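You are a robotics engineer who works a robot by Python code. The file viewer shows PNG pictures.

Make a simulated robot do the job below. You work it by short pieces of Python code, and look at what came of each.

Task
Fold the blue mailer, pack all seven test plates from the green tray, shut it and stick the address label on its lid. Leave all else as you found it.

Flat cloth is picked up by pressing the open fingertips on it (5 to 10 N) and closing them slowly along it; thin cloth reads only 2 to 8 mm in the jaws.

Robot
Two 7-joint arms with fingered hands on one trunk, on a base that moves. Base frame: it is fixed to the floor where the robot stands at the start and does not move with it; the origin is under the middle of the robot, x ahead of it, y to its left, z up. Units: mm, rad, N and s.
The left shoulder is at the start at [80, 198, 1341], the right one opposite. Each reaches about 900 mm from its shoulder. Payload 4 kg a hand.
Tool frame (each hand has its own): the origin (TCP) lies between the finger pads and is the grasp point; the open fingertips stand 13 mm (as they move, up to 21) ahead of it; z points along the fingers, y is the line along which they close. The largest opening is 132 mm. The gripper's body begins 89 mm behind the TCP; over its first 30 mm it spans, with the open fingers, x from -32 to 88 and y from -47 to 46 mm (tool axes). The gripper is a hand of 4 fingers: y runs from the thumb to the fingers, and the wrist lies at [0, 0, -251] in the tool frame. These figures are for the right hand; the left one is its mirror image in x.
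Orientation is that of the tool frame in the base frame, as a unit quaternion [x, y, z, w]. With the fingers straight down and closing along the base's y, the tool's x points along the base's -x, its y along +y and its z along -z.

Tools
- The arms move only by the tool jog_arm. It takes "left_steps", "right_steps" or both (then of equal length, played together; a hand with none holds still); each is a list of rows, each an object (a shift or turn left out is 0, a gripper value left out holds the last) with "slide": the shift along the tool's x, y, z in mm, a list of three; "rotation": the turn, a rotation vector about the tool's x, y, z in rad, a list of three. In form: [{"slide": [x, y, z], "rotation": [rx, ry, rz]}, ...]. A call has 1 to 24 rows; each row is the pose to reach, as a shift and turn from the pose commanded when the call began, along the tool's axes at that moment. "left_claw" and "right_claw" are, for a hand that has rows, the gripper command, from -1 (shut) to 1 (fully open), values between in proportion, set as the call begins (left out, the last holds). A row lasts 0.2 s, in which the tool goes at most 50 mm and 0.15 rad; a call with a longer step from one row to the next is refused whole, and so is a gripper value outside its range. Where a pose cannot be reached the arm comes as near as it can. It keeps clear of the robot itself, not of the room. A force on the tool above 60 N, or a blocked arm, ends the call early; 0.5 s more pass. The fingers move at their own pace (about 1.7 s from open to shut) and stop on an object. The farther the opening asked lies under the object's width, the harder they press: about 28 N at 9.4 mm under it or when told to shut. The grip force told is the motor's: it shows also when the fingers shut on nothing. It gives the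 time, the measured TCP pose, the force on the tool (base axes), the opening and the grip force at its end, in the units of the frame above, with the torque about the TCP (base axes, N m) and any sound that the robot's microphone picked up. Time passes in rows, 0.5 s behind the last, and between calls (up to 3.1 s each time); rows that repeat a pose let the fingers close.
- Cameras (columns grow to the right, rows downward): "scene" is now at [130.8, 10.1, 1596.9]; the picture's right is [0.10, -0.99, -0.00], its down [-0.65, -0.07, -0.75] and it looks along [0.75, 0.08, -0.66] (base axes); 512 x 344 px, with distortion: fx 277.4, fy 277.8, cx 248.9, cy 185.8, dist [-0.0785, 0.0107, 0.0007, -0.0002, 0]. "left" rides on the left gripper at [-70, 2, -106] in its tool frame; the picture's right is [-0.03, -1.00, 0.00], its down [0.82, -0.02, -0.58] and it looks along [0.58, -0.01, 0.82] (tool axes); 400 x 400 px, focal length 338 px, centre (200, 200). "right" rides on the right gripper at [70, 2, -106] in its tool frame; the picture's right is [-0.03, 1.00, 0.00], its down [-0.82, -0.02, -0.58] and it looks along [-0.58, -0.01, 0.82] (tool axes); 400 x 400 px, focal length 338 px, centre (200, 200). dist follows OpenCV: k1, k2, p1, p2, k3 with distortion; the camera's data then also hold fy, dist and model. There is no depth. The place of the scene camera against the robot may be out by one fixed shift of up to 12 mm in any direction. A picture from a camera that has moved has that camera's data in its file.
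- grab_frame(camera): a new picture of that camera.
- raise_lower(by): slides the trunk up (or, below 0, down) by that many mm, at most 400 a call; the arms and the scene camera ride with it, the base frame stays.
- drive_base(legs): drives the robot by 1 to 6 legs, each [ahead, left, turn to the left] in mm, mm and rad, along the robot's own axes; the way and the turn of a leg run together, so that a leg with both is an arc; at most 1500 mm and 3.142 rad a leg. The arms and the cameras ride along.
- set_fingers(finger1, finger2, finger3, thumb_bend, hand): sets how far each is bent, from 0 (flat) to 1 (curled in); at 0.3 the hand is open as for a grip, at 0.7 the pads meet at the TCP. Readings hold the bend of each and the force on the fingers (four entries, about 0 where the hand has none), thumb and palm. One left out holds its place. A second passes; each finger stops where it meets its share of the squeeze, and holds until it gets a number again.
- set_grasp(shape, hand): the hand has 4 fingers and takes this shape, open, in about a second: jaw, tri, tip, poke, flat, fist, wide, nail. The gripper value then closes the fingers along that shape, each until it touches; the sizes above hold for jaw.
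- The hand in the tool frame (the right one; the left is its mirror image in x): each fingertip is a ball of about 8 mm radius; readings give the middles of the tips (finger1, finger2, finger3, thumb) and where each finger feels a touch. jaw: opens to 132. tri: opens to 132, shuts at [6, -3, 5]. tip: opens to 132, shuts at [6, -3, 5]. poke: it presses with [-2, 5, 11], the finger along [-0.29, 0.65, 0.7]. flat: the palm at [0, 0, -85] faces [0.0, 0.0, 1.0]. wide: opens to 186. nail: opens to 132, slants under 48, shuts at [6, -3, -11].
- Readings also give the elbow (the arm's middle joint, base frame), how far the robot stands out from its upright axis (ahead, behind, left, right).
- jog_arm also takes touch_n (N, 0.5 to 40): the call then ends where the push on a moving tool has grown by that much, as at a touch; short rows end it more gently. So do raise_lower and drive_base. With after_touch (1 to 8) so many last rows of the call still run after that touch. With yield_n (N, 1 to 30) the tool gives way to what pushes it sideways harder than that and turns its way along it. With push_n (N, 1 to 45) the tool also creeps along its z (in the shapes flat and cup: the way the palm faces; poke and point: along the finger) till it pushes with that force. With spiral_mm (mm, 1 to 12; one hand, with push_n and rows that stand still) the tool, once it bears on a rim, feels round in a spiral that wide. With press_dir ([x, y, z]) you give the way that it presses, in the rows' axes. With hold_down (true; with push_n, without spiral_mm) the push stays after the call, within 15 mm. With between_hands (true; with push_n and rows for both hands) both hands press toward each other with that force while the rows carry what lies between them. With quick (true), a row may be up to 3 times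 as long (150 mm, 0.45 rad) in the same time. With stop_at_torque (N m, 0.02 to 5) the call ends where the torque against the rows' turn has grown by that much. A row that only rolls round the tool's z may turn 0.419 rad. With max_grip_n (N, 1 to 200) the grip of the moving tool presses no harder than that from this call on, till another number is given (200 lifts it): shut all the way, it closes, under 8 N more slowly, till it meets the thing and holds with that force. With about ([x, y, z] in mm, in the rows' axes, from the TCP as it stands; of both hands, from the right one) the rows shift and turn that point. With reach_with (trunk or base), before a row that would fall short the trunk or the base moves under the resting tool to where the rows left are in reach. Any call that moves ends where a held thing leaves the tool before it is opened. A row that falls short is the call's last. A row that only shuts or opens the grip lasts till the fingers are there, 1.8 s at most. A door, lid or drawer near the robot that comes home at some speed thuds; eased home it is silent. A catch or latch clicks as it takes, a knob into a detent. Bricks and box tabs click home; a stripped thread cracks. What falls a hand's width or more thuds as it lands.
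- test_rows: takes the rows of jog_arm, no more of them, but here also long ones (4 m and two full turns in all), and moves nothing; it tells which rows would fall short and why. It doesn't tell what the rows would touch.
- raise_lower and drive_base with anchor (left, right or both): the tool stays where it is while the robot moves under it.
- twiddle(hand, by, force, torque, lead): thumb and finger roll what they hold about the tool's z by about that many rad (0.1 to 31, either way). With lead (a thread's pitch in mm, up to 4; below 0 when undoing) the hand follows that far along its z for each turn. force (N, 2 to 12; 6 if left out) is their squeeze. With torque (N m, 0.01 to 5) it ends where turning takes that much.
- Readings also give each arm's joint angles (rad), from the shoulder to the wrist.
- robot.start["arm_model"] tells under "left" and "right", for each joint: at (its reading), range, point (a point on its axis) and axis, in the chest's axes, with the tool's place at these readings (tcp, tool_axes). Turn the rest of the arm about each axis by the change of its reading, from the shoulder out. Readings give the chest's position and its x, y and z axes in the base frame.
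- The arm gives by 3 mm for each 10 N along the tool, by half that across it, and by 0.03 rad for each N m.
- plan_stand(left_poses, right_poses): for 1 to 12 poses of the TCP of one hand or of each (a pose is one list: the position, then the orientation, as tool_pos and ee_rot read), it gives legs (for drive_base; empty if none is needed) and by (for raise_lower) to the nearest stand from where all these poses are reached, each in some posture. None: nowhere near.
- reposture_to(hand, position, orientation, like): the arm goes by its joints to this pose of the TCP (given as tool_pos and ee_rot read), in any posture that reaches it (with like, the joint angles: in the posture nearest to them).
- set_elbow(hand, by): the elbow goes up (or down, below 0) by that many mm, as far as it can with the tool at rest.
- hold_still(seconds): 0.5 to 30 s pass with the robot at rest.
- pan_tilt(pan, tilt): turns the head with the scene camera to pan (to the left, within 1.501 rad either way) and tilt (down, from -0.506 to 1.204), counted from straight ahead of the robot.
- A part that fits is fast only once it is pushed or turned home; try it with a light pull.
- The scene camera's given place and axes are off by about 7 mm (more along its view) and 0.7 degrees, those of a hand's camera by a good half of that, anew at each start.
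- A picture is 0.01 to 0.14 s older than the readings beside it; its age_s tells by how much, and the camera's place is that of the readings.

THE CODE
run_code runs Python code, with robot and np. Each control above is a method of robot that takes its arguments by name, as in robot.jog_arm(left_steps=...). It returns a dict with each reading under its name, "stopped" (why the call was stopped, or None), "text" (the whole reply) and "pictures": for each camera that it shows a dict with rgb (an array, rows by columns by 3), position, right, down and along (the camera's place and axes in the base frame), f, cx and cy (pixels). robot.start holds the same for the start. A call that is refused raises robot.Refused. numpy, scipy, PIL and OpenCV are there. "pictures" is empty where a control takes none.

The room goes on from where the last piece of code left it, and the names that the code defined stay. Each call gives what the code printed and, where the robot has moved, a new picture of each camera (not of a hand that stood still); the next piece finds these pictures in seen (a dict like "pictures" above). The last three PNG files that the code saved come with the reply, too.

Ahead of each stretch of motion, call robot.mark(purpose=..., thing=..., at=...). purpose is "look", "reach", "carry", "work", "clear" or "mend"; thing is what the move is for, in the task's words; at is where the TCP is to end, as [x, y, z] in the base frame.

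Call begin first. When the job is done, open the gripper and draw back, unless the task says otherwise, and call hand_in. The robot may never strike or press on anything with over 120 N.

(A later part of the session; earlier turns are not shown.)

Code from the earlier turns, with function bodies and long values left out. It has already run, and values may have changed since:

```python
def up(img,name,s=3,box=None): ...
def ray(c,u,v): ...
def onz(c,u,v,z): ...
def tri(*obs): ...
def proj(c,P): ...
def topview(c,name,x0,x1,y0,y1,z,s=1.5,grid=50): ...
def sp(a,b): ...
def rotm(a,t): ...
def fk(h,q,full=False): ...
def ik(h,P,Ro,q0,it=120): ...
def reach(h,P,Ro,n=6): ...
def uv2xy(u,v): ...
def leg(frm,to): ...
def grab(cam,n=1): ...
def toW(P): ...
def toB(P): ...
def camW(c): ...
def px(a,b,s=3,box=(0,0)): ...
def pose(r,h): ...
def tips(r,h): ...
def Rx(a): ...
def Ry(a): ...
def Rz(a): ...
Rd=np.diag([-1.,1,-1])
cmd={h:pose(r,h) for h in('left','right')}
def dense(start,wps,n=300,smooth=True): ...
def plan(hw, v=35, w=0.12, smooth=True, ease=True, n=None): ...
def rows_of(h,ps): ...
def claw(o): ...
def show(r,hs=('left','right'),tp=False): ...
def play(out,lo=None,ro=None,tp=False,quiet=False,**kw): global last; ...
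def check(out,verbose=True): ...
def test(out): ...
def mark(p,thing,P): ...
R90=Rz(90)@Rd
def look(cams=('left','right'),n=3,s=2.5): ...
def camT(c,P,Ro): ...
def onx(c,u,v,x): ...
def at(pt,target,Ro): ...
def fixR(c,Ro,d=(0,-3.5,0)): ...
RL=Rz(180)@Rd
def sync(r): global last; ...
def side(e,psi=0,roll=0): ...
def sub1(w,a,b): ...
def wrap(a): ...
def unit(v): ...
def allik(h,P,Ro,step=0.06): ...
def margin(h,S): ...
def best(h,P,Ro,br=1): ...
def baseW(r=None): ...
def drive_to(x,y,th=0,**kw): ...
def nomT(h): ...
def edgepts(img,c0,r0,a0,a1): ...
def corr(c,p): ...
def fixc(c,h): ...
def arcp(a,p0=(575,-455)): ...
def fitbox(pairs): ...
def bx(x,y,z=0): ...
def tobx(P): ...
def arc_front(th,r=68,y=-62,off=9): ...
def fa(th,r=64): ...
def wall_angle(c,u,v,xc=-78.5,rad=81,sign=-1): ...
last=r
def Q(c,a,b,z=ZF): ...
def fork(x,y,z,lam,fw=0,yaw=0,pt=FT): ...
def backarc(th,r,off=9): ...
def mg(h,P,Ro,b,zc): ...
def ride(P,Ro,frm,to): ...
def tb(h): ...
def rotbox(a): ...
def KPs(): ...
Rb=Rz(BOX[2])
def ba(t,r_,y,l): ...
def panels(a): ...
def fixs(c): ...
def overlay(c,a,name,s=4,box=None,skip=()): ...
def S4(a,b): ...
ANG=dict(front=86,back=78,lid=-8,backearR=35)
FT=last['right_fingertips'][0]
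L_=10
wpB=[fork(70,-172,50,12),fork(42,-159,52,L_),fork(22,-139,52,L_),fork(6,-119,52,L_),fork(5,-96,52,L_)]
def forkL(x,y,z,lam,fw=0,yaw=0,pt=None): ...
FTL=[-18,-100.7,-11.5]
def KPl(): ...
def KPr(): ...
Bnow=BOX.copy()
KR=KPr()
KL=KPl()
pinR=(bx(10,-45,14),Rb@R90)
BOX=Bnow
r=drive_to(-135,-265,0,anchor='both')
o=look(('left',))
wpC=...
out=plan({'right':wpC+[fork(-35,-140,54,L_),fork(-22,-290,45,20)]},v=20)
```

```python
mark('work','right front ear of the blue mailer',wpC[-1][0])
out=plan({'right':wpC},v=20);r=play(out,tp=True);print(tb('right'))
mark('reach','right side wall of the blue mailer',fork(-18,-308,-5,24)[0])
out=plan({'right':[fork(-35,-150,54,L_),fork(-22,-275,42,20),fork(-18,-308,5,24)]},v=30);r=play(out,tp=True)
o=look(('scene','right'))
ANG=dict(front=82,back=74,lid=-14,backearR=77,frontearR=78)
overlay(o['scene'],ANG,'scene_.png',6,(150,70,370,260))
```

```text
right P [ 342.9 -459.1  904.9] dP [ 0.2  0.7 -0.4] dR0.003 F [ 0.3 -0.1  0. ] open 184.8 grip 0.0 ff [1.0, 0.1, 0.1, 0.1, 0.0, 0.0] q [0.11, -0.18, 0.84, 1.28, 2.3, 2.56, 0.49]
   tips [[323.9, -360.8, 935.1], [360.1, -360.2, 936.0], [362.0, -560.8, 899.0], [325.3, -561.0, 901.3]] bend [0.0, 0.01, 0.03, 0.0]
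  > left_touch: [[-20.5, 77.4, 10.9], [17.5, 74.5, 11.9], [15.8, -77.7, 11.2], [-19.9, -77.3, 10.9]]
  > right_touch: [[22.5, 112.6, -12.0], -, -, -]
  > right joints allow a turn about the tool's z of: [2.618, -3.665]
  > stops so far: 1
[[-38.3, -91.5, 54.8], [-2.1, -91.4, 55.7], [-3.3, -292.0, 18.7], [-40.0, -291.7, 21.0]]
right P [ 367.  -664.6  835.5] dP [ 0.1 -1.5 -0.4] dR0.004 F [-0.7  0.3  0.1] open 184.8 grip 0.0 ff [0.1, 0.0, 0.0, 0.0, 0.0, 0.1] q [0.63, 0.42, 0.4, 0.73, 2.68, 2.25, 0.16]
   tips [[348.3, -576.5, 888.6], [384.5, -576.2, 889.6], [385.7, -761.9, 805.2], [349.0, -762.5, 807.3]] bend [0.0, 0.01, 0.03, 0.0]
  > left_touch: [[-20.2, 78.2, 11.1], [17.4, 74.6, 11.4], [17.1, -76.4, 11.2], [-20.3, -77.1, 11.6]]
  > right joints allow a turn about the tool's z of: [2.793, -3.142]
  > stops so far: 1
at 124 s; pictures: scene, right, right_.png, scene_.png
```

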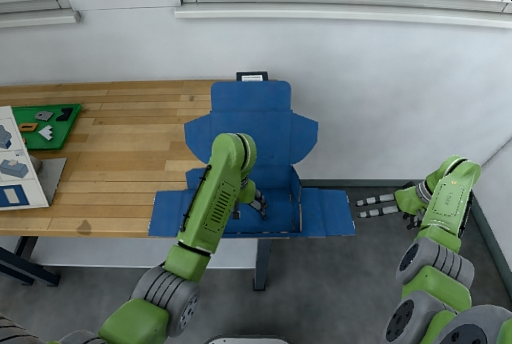

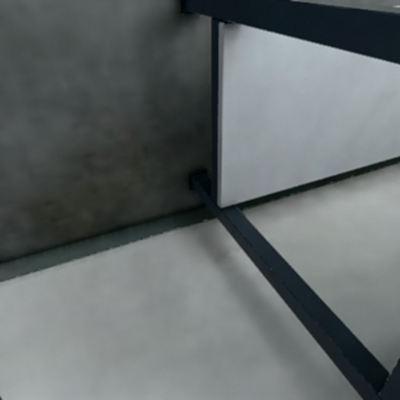

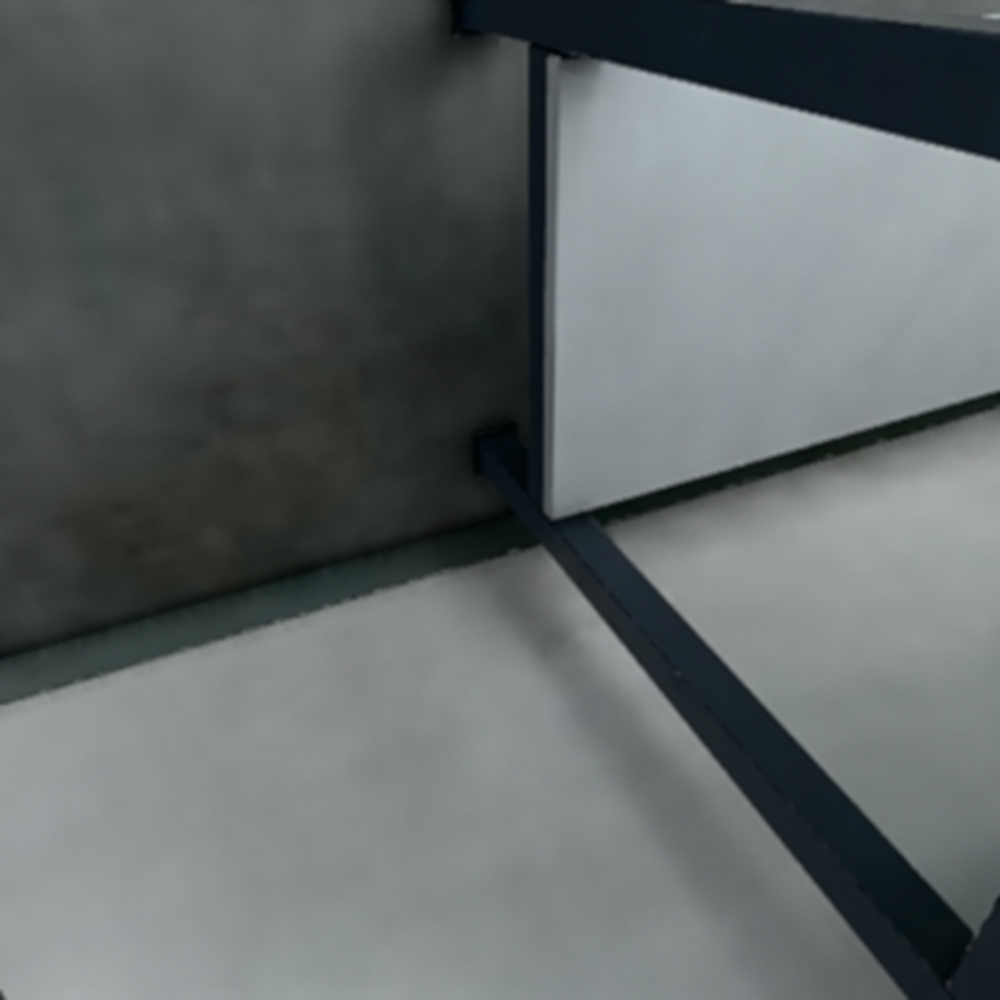

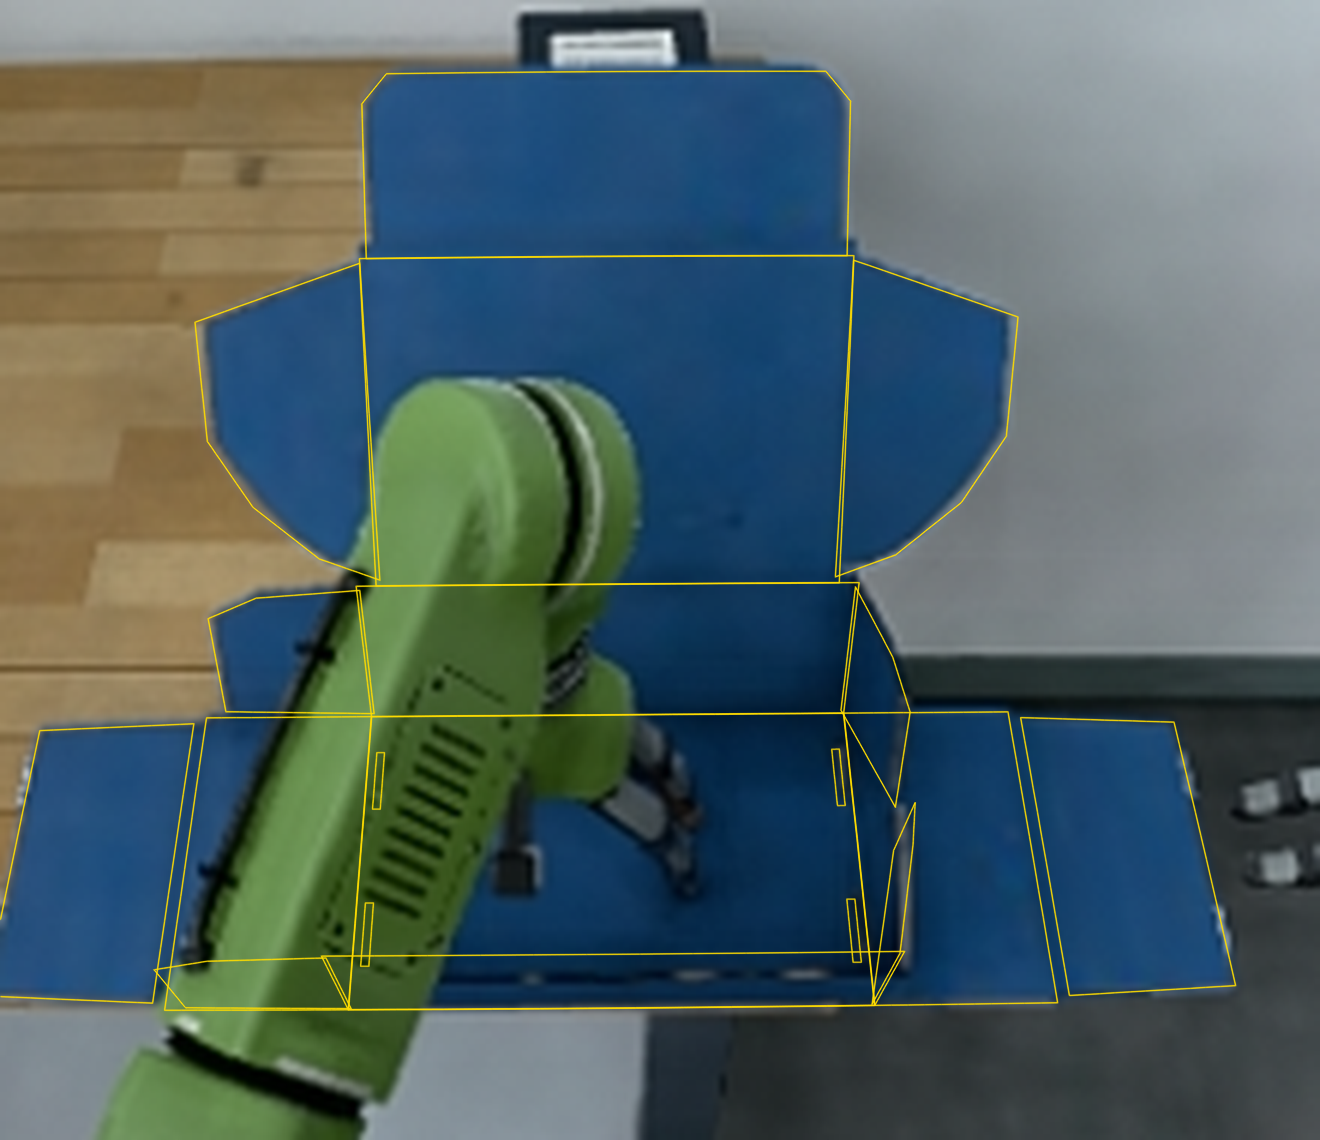

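```python
def su(u,z,lam,pt=None): return fork(-18,-(119.5+u),z,lam,pt=FT if pt is None else pt)
wp=[su(180,-15,24),su(140,-13,24),su(123,52,23),su(83,104,21),su(31,130,17),su(-18,132,13)]
out=plan({'right':wp},v=20);check(out);t=test(out)
mark('work','right side wall of the blue mailer',wp[-1][0])
r=play(out,tp=True);print(tb('right'))
o=look(('scene','right'))
overlay(o['scene'],dict(ANG,front=76,backearR=90,frontearR=90,sideR=90,rollR=32),'scene_.png',6,(150,70,370,260))
```

```text
right 17 rows, worst ik 0.2 q end [0.15, -0.14, 1.11, 1.07, 2.12, 2.84, 0.25]
every row is in reach
right fingertips at the last pose, as now bent (base frame): [[414.0, 258.0, 1013.0], [424.0, 223.0, 1014.0], [231.0, 174.0, 967.0], [222.0, 210.0, 969.0]]
right P [ 364.2 -465.1  978.7] dP [0.2 0.7 0.3] dR0.004 F [ 0.4 -1.6  0.2] open 183.8 grip 0.1 ff [1.1, 0.1, 0.0, 0.0, 0.0, 0.0] q [0.15, -0.18, 1.16, 1.01, 2.25, 2.68, 0.38]
   tips [[344.8, -368.6, 1014.0], [381.0, -370.1, 1012.7], [383.6, -566.2, 967.6], [346.9, -566.7, 969.7]] bend [0.01, 0.05, 0.03, 0.0]
  > left_touch: [[-20.1, 78.5, 11.0], [18.3, 74.4, 11.2], [16.9, -77.8, 10.9], [-18.9, -76.5, 11.5]]
  > right_touch: [[18.6, 107.9, -8.0], -, -, -]
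  > right joints allow a turn about the tool's z of: [2.618, -3.491]
  > stops so far: 1
[[-17.6, -99.6, 133.7], [18.6, -101.6, 132.4], [18.2, -297.8, 87.3], [-18.5, -297.7, 89.4]]
at 128 s; pictures: scene, right, right_.png, scene_.png
```

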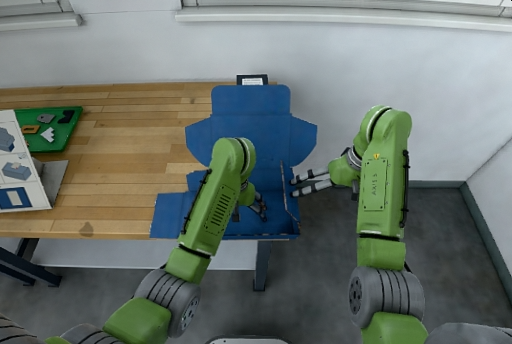

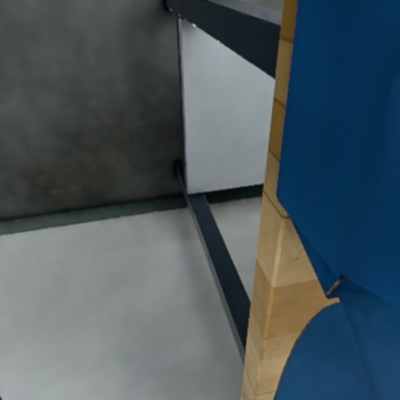

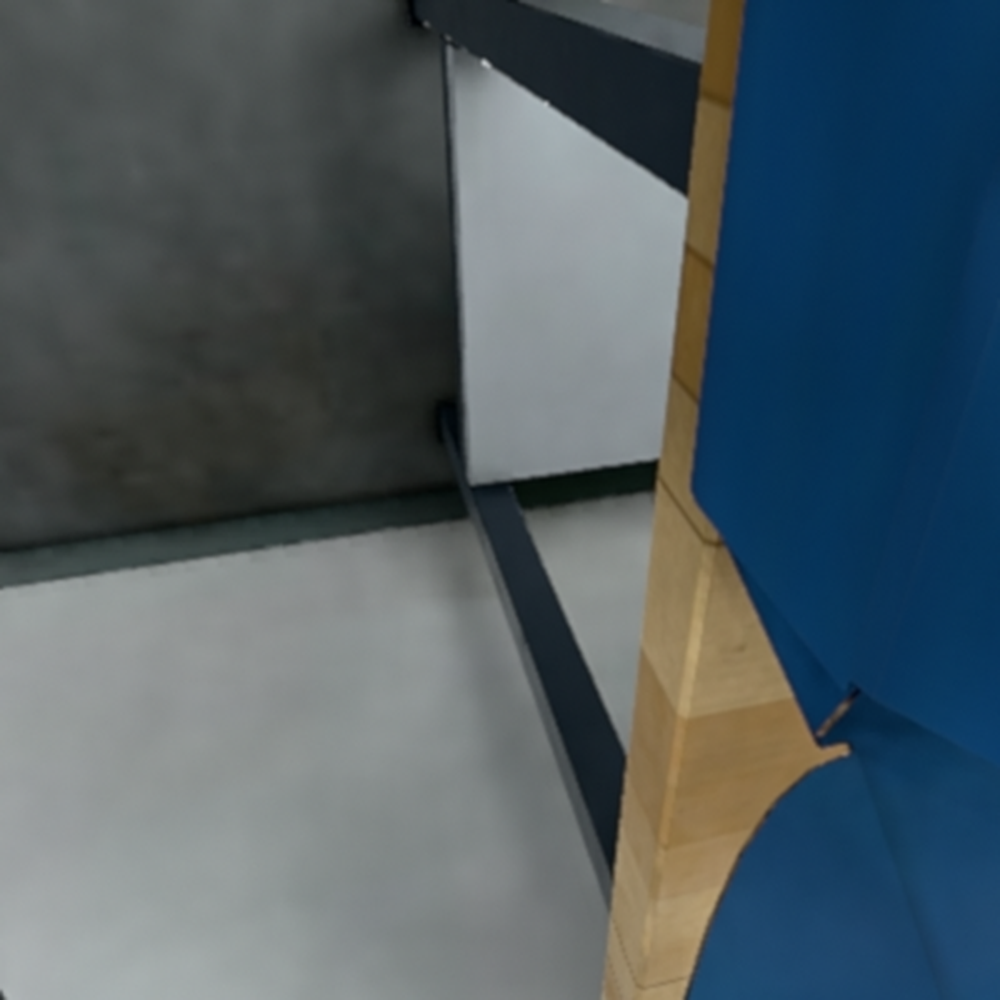

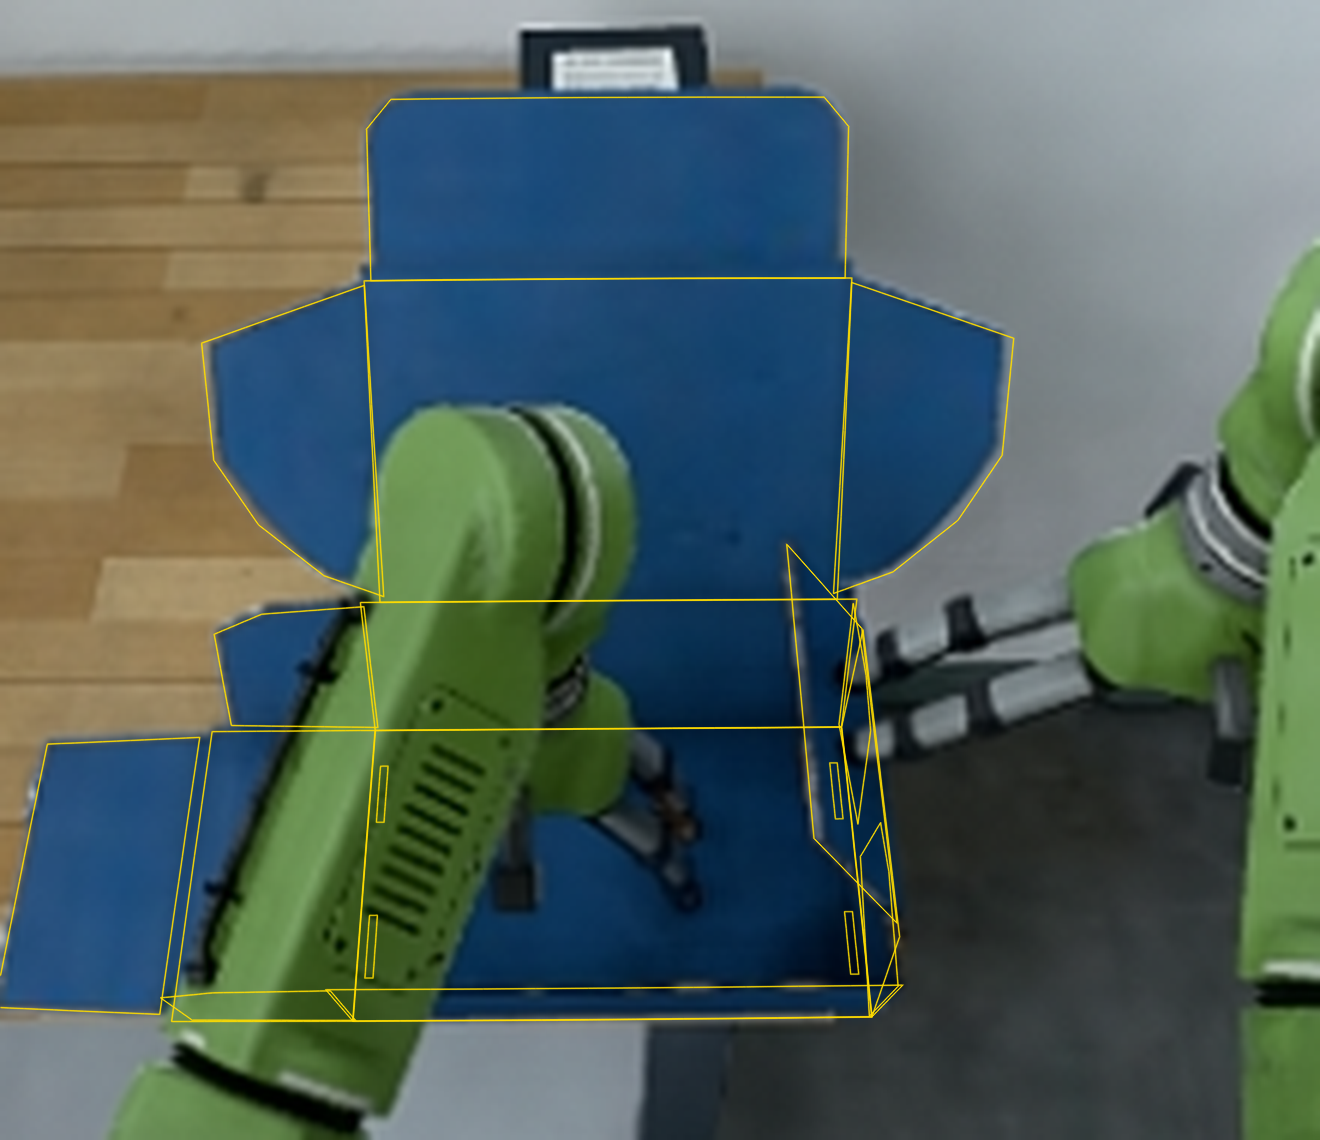

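```python
def clawW(o): return (o/93-1+1)*66   # value for play(): wide shape spans 186
T72=[18,44,12]
out=plan({'right':[su(-30,126,14,T72)]},v=8,ease=False);print(len(out['right']));check(out)
r=play(out,ro=clawW(72),max_grip_n=30,tp=True);print(tb('right'),r['right_fingertips'])
o=look(('scene','right'))
overlay(o['scene'],dict(ANG,front=76,backearR=90,frontearR=90,sideR=90,rollR=45),'scene_.png',6,(150,70,370,260))
```

```text
9
right 9 rows, worst ik 0.1 q end [0.01, -0.19, 1.21, 1.02, 2.21, 2.77, 0.47]
right P [ 362.6 -404.  1007.9] dP [-0.4 -0.2  0.6] dR0.006 F [-0.3 -0.8  2.1] open 62.0 grip 0.1 ff [0.7, 0.0, 0.1, 0.0, 0.1, 0.0] q [0.01, -0.2, 1.22, 1.02, 2.19, 2.78, 0.46]
   tips [[343.6, -371.9, 1011.1], [379.6, -371.6, 1010.7], [381.0, -434.6, 995.9], [344.1, -445.0, 993.2]] bend [0.56, 0.55, 0.55, 0.49]
  > left_touch: [[-21.1, 78.2, 11.5], [18.3, 73.8, 11.4], [16.9, -78.0, 11.3], [-18.7, -76.6, 10.7]]
  > right_touch: [[18.3, 53.8, -5.4], -, -, -]
  > right joints allow a turn about the tool's z of: [2.618, -3.665]
  > stops so far: 1
[[-18.9, -102.9, 130.8], [17.1, -103.2, 130.4], [17.7, -166.1, 115.6], [-19.4, -176.0, 112.9]] [[18.5, 32.3, 4.6], [-17.5, 31.9, 4.9], [-18.0, -32.8, 4.4], [19.1, -43.0, 4.7]]
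at 131 s; pictures: scene, right, right_.png, scene_.png
```

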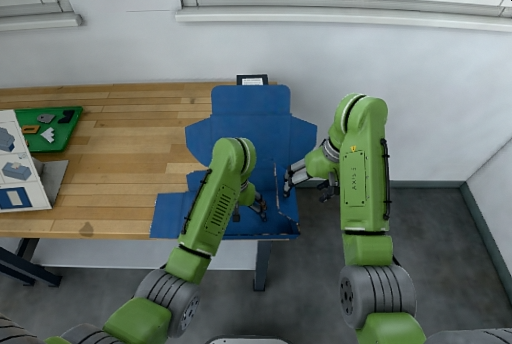

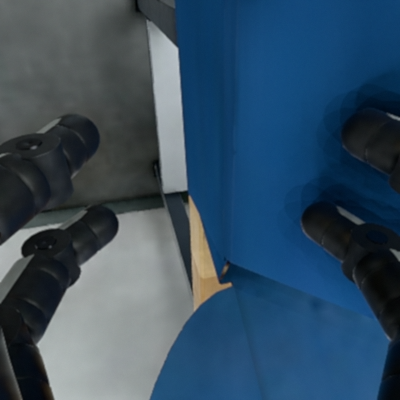

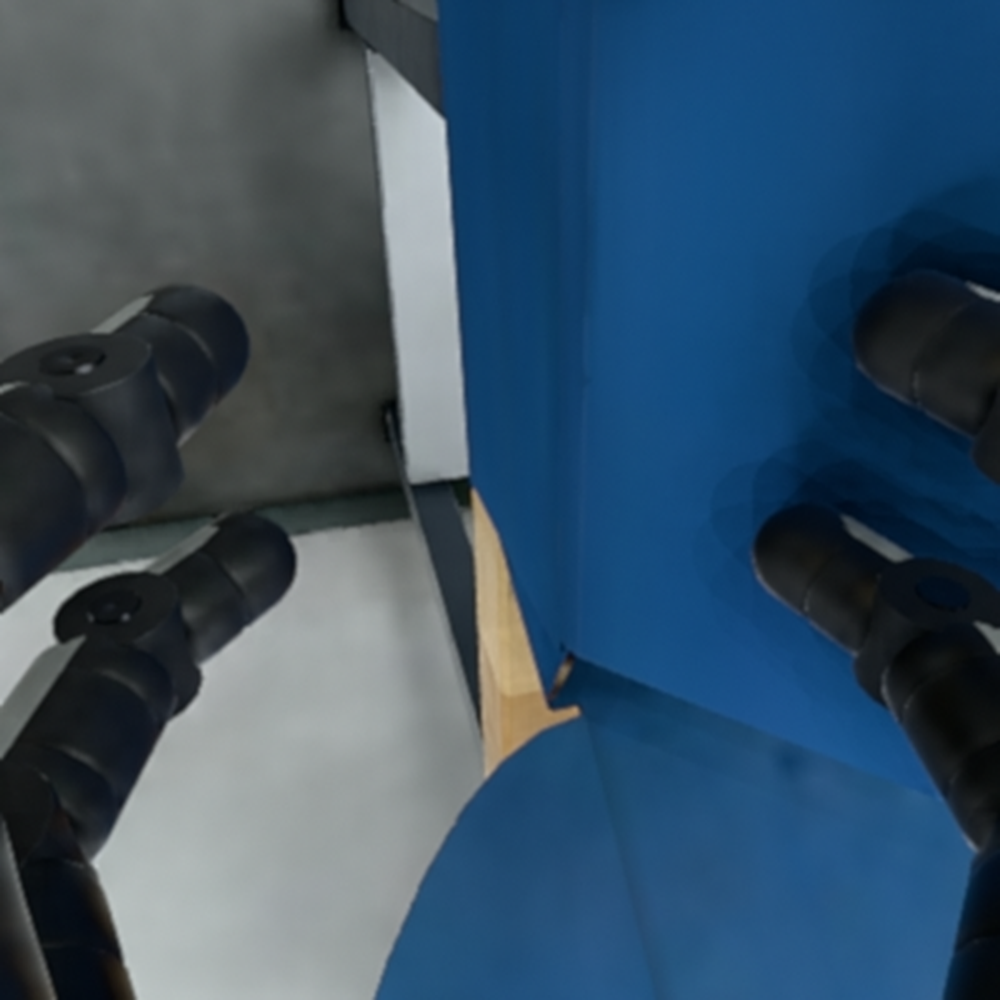

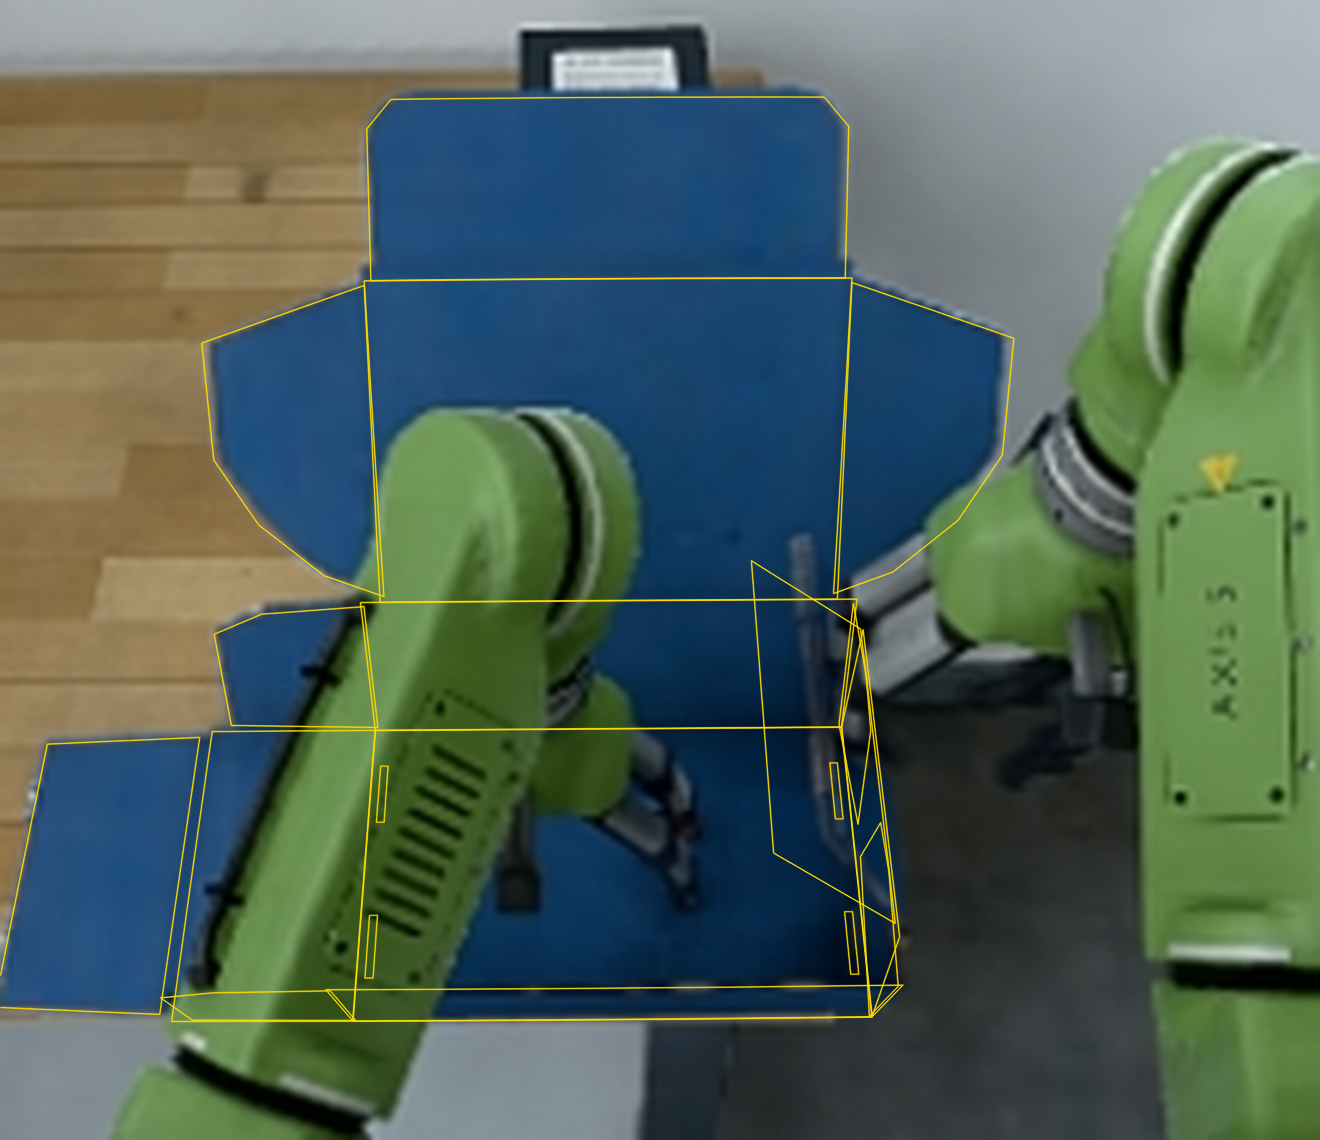

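```python
import inspect
C=look(['scene','left','right'])
print(last['text'])
```

```text
time: 130.0
left_tool_pos: [553.5, 277.1, 894.9]
left_ee_rot: [0.787, -0.617, 0.005, 0.006]
left_force: [-1.6, 0.5, 30.4]
left_still pressing with: 32
left_moment: [0.13, -0.21, -0.14]
left_opening: 130.4
left_gripper_force: 0.1
left_shape: jaw
left_bend: [0.3, 0.3, 0.29, 0.31]
left_finger forces: [10.5, 2.6, 11.6, 0.0, 8.9, 0.0]
left_fingertips: [[-18.3, 73.6, 5.4], [17.6, 74.2, 5.8], [18.3, -75.3, 4.9], [-18.8, -74.2, 5.7]]
left_touch: [[-21.1, 78.2, 11.5], [18.3, 73.8, 11.4], [16.9, -78.0, 11.3], [-18.7, -76.6, 10.7]]
left_joint angles: [-0.38, 0.094, 0.501, 1.314, 2.204, 2.433, 1.018]
left_elbow: [598.5, 577.6, 1078.8]
right_tool_pos: [384.7, 232.2, 1007.9]
right_ee_rot: [0.61, 0.784, 0.094, 0.073]
right_force: [-0.8, 0.1, 2.1]
right_moment: [0.01, -0.04, 0.02]
right_opening: 62.0
right_gripper_force: 0.1
right_shape: wide
right_bend: [0.56, 0.55, 0.55, 0.49]
right_finger forces: [0.7, 0.0, 0.1, 0.0, 0.1, 0.0]
right_fingertips: [[18.5, 32.3, 4.6], [-17.5, 31.9, 4.9], [-18.0, -32.8, 4.4], [19.1, -43.0, 4.7]]
right_touch: [[18.3, 53.8, -5.4], -, -, -]
right_joint angles: [0.009, -0.195, 1.223, 1.019, 2.192, 2.779, 0.456]
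right_elbow: [258.5, 495.7, 1142.0]
right joints allow a turn about the tool's z of: [2.618, -3.665]
trunk travel left (down, up): [-773.0, 67.0]
robot x, y, heading: [406.6, 747.9, -1.334]
stands out: [556.0, 275.0, 285.0, 275.0]
chest position: [403.4, 748.3, 1364.4]
chest axes: [[0.237, -0.9715, 0.0011], [0.9715, 0.237, 0.0009], [-0.0011, 0.0009, 1.0]]
head pan, tilt: [0.0, 0.979]
stops so far: 1
at 131 s; pictures: scene_.png, left_.png, right_.png
```

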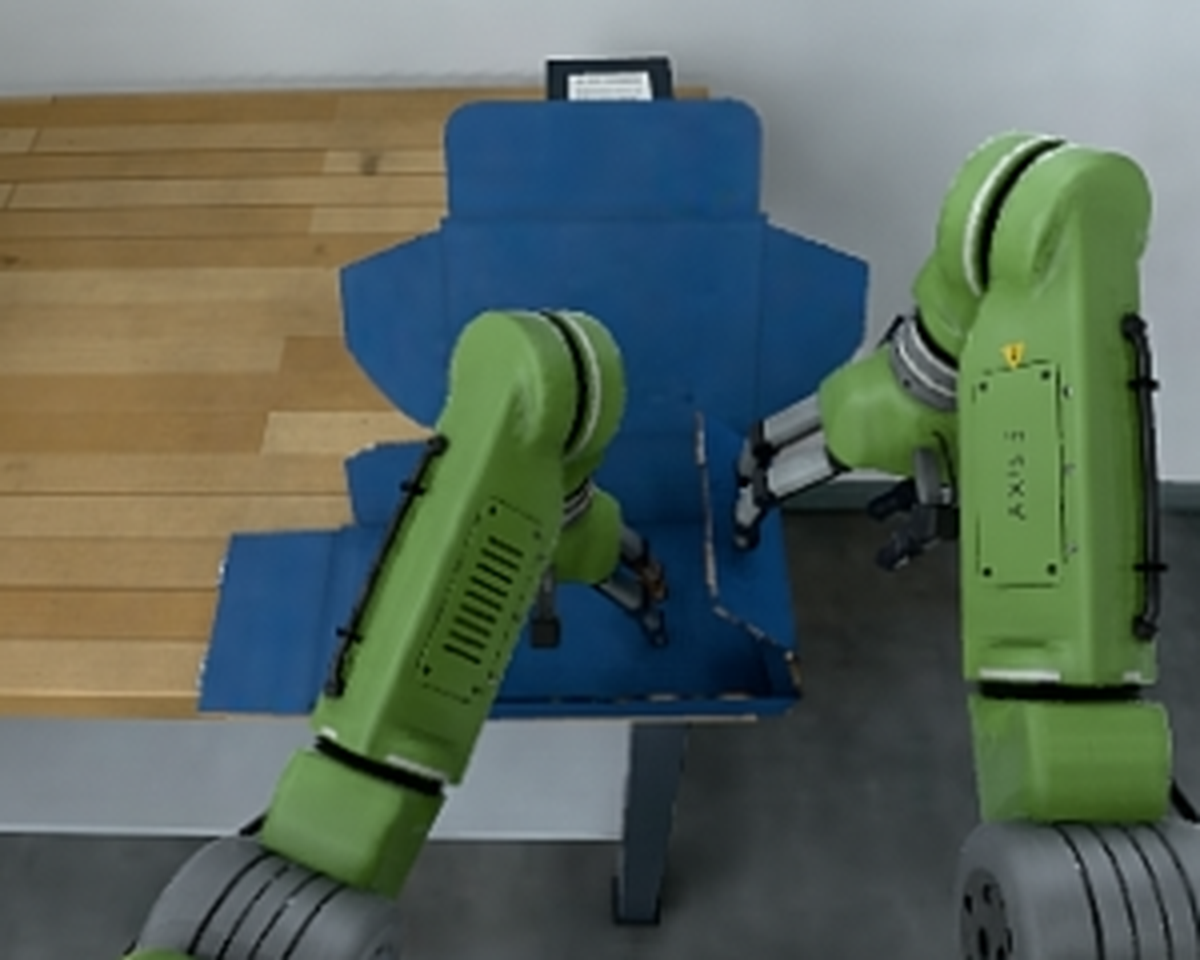

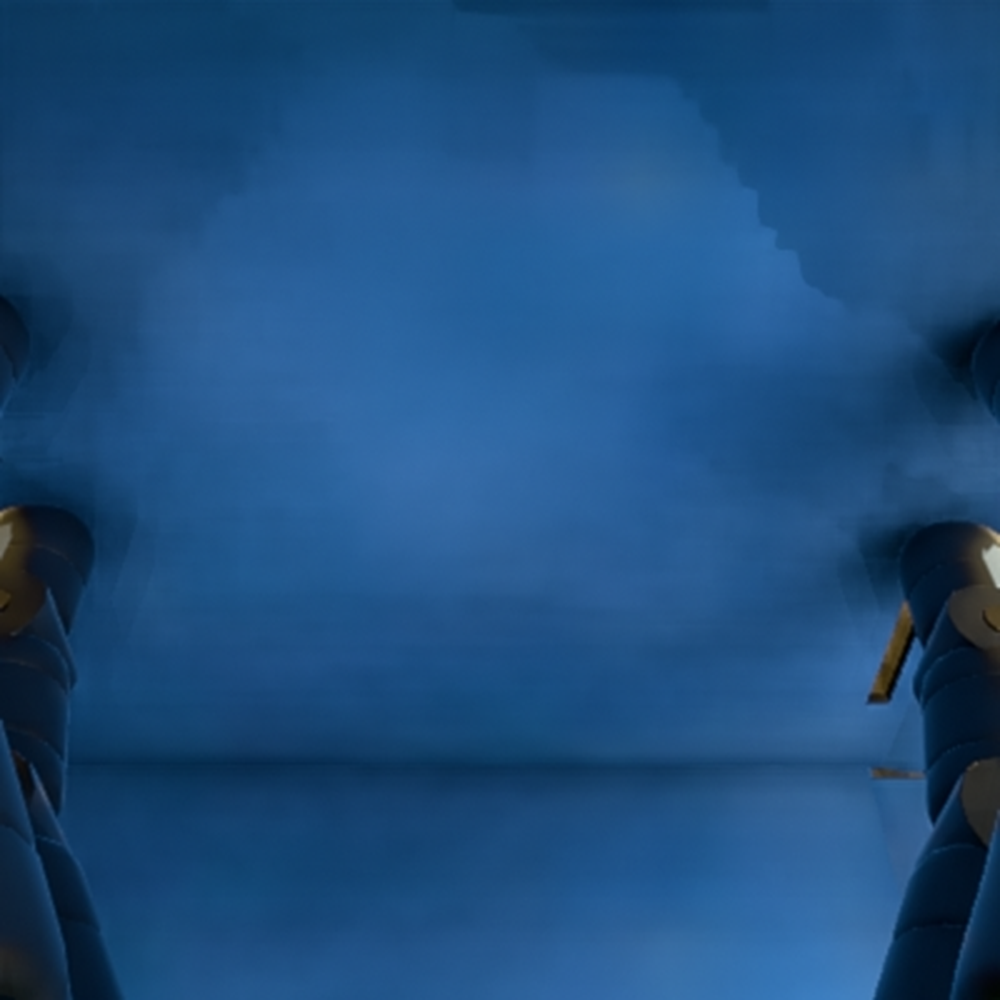

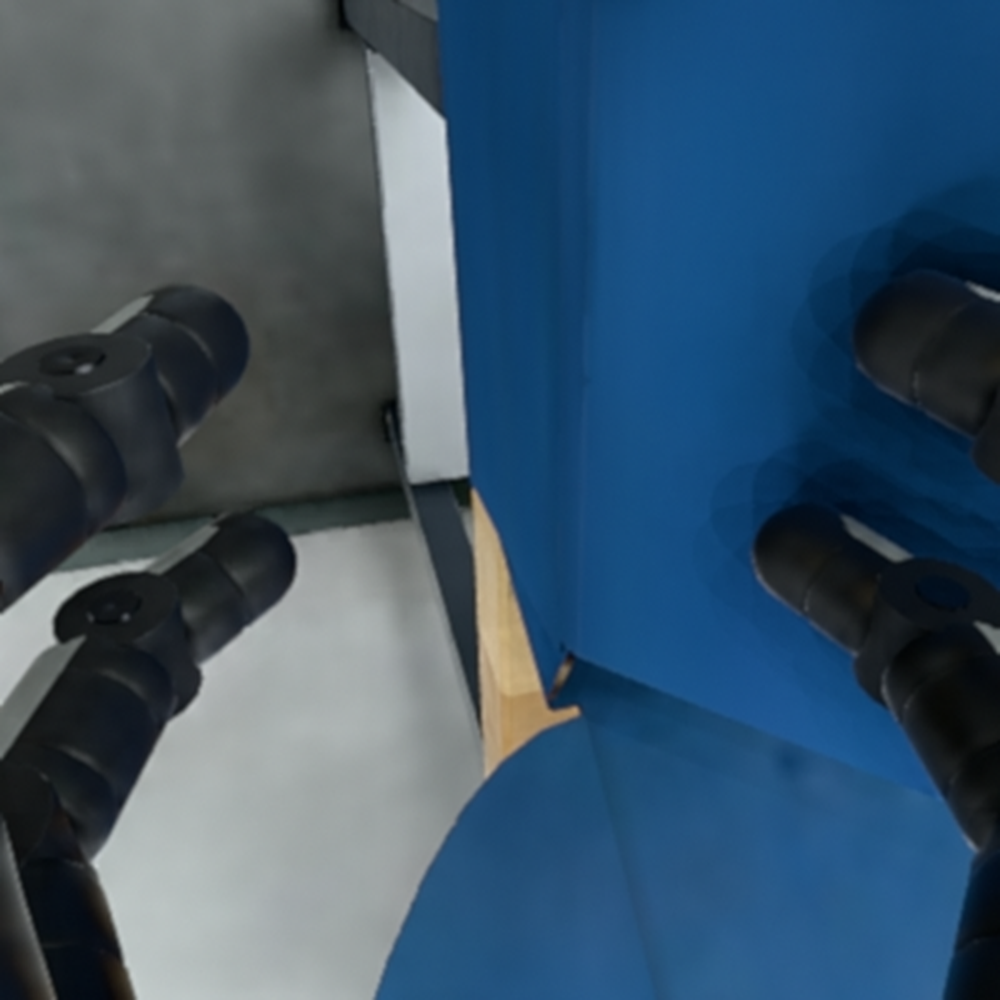

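```python
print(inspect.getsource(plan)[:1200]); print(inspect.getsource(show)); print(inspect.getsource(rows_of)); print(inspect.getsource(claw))
print(ANG, FT, FTL, BOX)
print({k:(np.round(tobx(v[0]),1).tolist()) for k,v in cmd.items()})
cs=C['scene']
a=dict(ANG);a.update(sideR=90,rollR=40)
overlay(cs,a,'o1.png',6,(180,100,330,260))
cr=fixc(C['right'],'right')
overlay(cr,a,'o2.png',2.5)
```

```text
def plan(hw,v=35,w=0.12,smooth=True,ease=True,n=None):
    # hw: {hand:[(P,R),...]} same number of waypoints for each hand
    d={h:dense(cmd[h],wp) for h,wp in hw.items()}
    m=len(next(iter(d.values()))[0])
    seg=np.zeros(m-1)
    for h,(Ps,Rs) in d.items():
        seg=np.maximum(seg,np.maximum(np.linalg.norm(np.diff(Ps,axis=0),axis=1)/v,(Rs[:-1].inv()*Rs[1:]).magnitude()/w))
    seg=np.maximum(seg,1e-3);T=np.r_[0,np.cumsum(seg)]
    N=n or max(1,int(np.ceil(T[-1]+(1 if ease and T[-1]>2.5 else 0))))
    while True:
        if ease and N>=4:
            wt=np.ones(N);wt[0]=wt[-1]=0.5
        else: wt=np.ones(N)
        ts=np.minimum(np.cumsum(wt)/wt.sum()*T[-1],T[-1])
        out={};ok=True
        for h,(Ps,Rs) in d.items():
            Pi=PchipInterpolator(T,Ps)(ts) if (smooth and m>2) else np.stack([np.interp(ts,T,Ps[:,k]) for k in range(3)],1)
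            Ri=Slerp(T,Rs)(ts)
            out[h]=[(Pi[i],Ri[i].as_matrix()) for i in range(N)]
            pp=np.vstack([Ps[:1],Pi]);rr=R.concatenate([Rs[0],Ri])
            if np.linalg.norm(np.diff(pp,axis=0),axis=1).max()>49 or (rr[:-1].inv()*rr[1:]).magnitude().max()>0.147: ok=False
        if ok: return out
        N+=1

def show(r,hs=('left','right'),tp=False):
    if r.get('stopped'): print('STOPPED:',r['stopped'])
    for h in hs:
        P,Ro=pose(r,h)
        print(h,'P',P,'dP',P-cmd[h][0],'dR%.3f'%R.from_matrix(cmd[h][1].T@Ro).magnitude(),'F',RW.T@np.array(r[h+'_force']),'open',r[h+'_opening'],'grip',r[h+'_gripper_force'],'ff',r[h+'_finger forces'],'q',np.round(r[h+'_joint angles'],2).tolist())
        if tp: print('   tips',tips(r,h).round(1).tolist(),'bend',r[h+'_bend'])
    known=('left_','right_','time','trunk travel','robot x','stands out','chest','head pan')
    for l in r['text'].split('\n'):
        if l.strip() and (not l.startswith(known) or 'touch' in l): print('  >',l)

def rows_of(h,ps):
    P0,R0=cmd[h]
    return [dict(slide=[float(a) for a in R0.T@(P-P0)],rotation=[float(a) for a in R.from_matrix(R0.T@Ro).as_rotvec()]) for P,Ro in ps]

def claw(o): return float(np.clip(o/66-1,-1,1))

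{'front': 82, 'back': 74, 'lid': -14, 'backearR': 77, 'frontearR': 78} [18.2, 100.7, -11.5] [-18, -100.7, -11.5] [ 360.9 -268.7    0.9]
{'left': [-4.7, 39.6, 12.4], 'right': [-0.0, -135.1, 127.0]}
at 131 s; pictures: o1.png, o2.png
```

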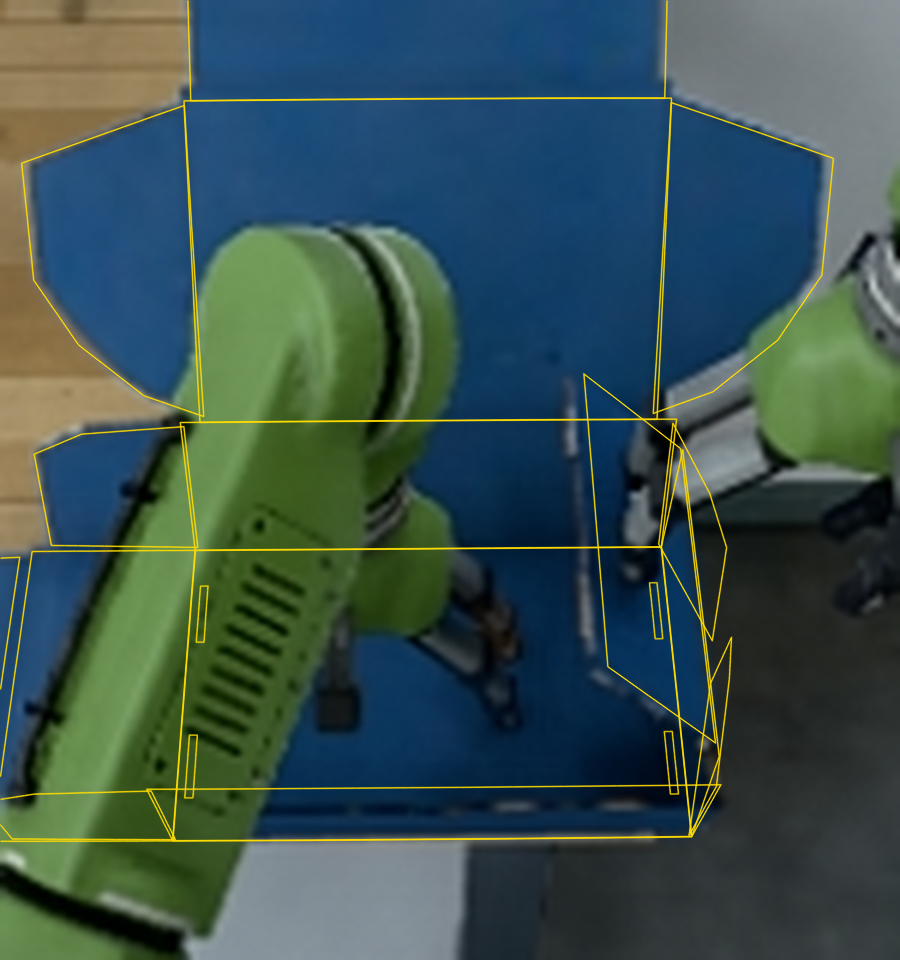

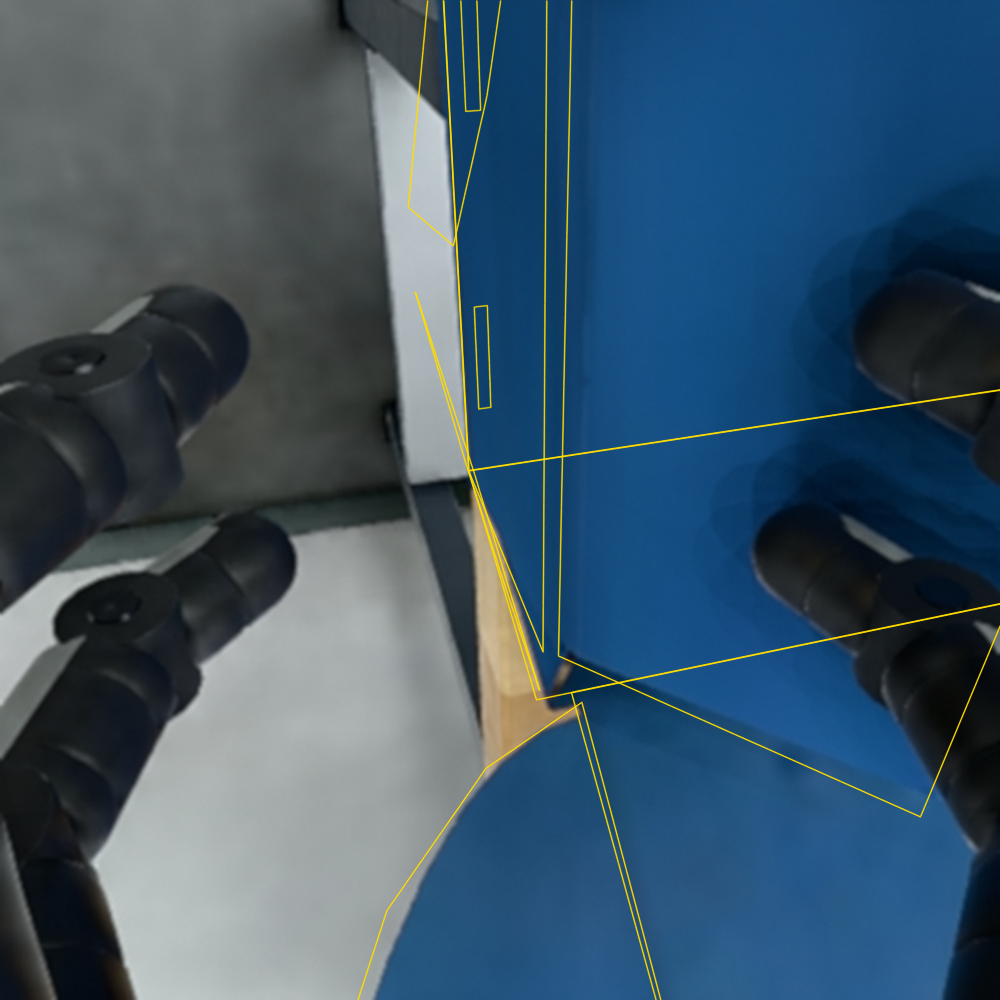

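```python
r=robot.grab_frame(camera='right')
print(r['text'][:1500])
print([k for k in r])
```

```text
taken
['stopped', 'text', 'taken', 'pictures']
at 131 s; pictures: none, as the robot has not moved
```

```python
def tipR(o): return [18,o/2+8,4.8]
o=63
wp=[su(-42,118,17,tipR(o)),su(-59,94,21,tipR(o)),su(-61,67,20,tipR(o))]
out=plan({'right':wp},v=22);check(out)
mark('work','right side wall of the mailer',wp[-1][0])
r=play(out,ro=o,max_grip_n=30)
print(tb('right'),tb('left'))
C=look(['scene','right'])
a=dict(ANG);a.update(sideR=90,rollR=120)
overlay(C['scene'],a,'o1.png',6,(180,100,330,260))
```

```text
right 5 rows, worst ik 0.2 q end [-0.02, -0.09, 0.79, 1.25, 2.53, 2.5, 0.74]
right P [ 364.1 -372.5  959.5] dP [ 1.7 -6.6 21.2] dR0.086 F [ -1.  -17.3  38.3] open 91.1 grip 0.1 ff [18.5, 21.5, 0.1, 0.1, 0.1, 0.0] q [0.03, -0.1, 0.82, 1.26, 2.59, 2.53, 0.7]
  > left_touch: [[-21.2, 77.1, 11.2], [18.5, 73.8, 11.8], [17.2, -77.1, 10.4], [-18.3, -76.5, 11.8]]
  > right_touch: [[22.8, 65.2, 10.8], [-13.9, 60.1, 11.6], -, -]
  > right joints allow a turn about the tool's z of: [2.269, -3.84]
  > stops so far: 1
[[-16.8, -46.9, 101.8], [19.9, -50.0, 102.1], [19.6, -149.0, 54.0], [-16.3, -148.1, 51.6]] [[-21.3, -34.3, 9.5], [14.7, -34.5, 9.7], [15.6, 113.8, 9.6], [-21.0, 114.5, 8.7]]
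at 132 s; pictures: scene, right, scene_.png, right_.png, o1.png
```

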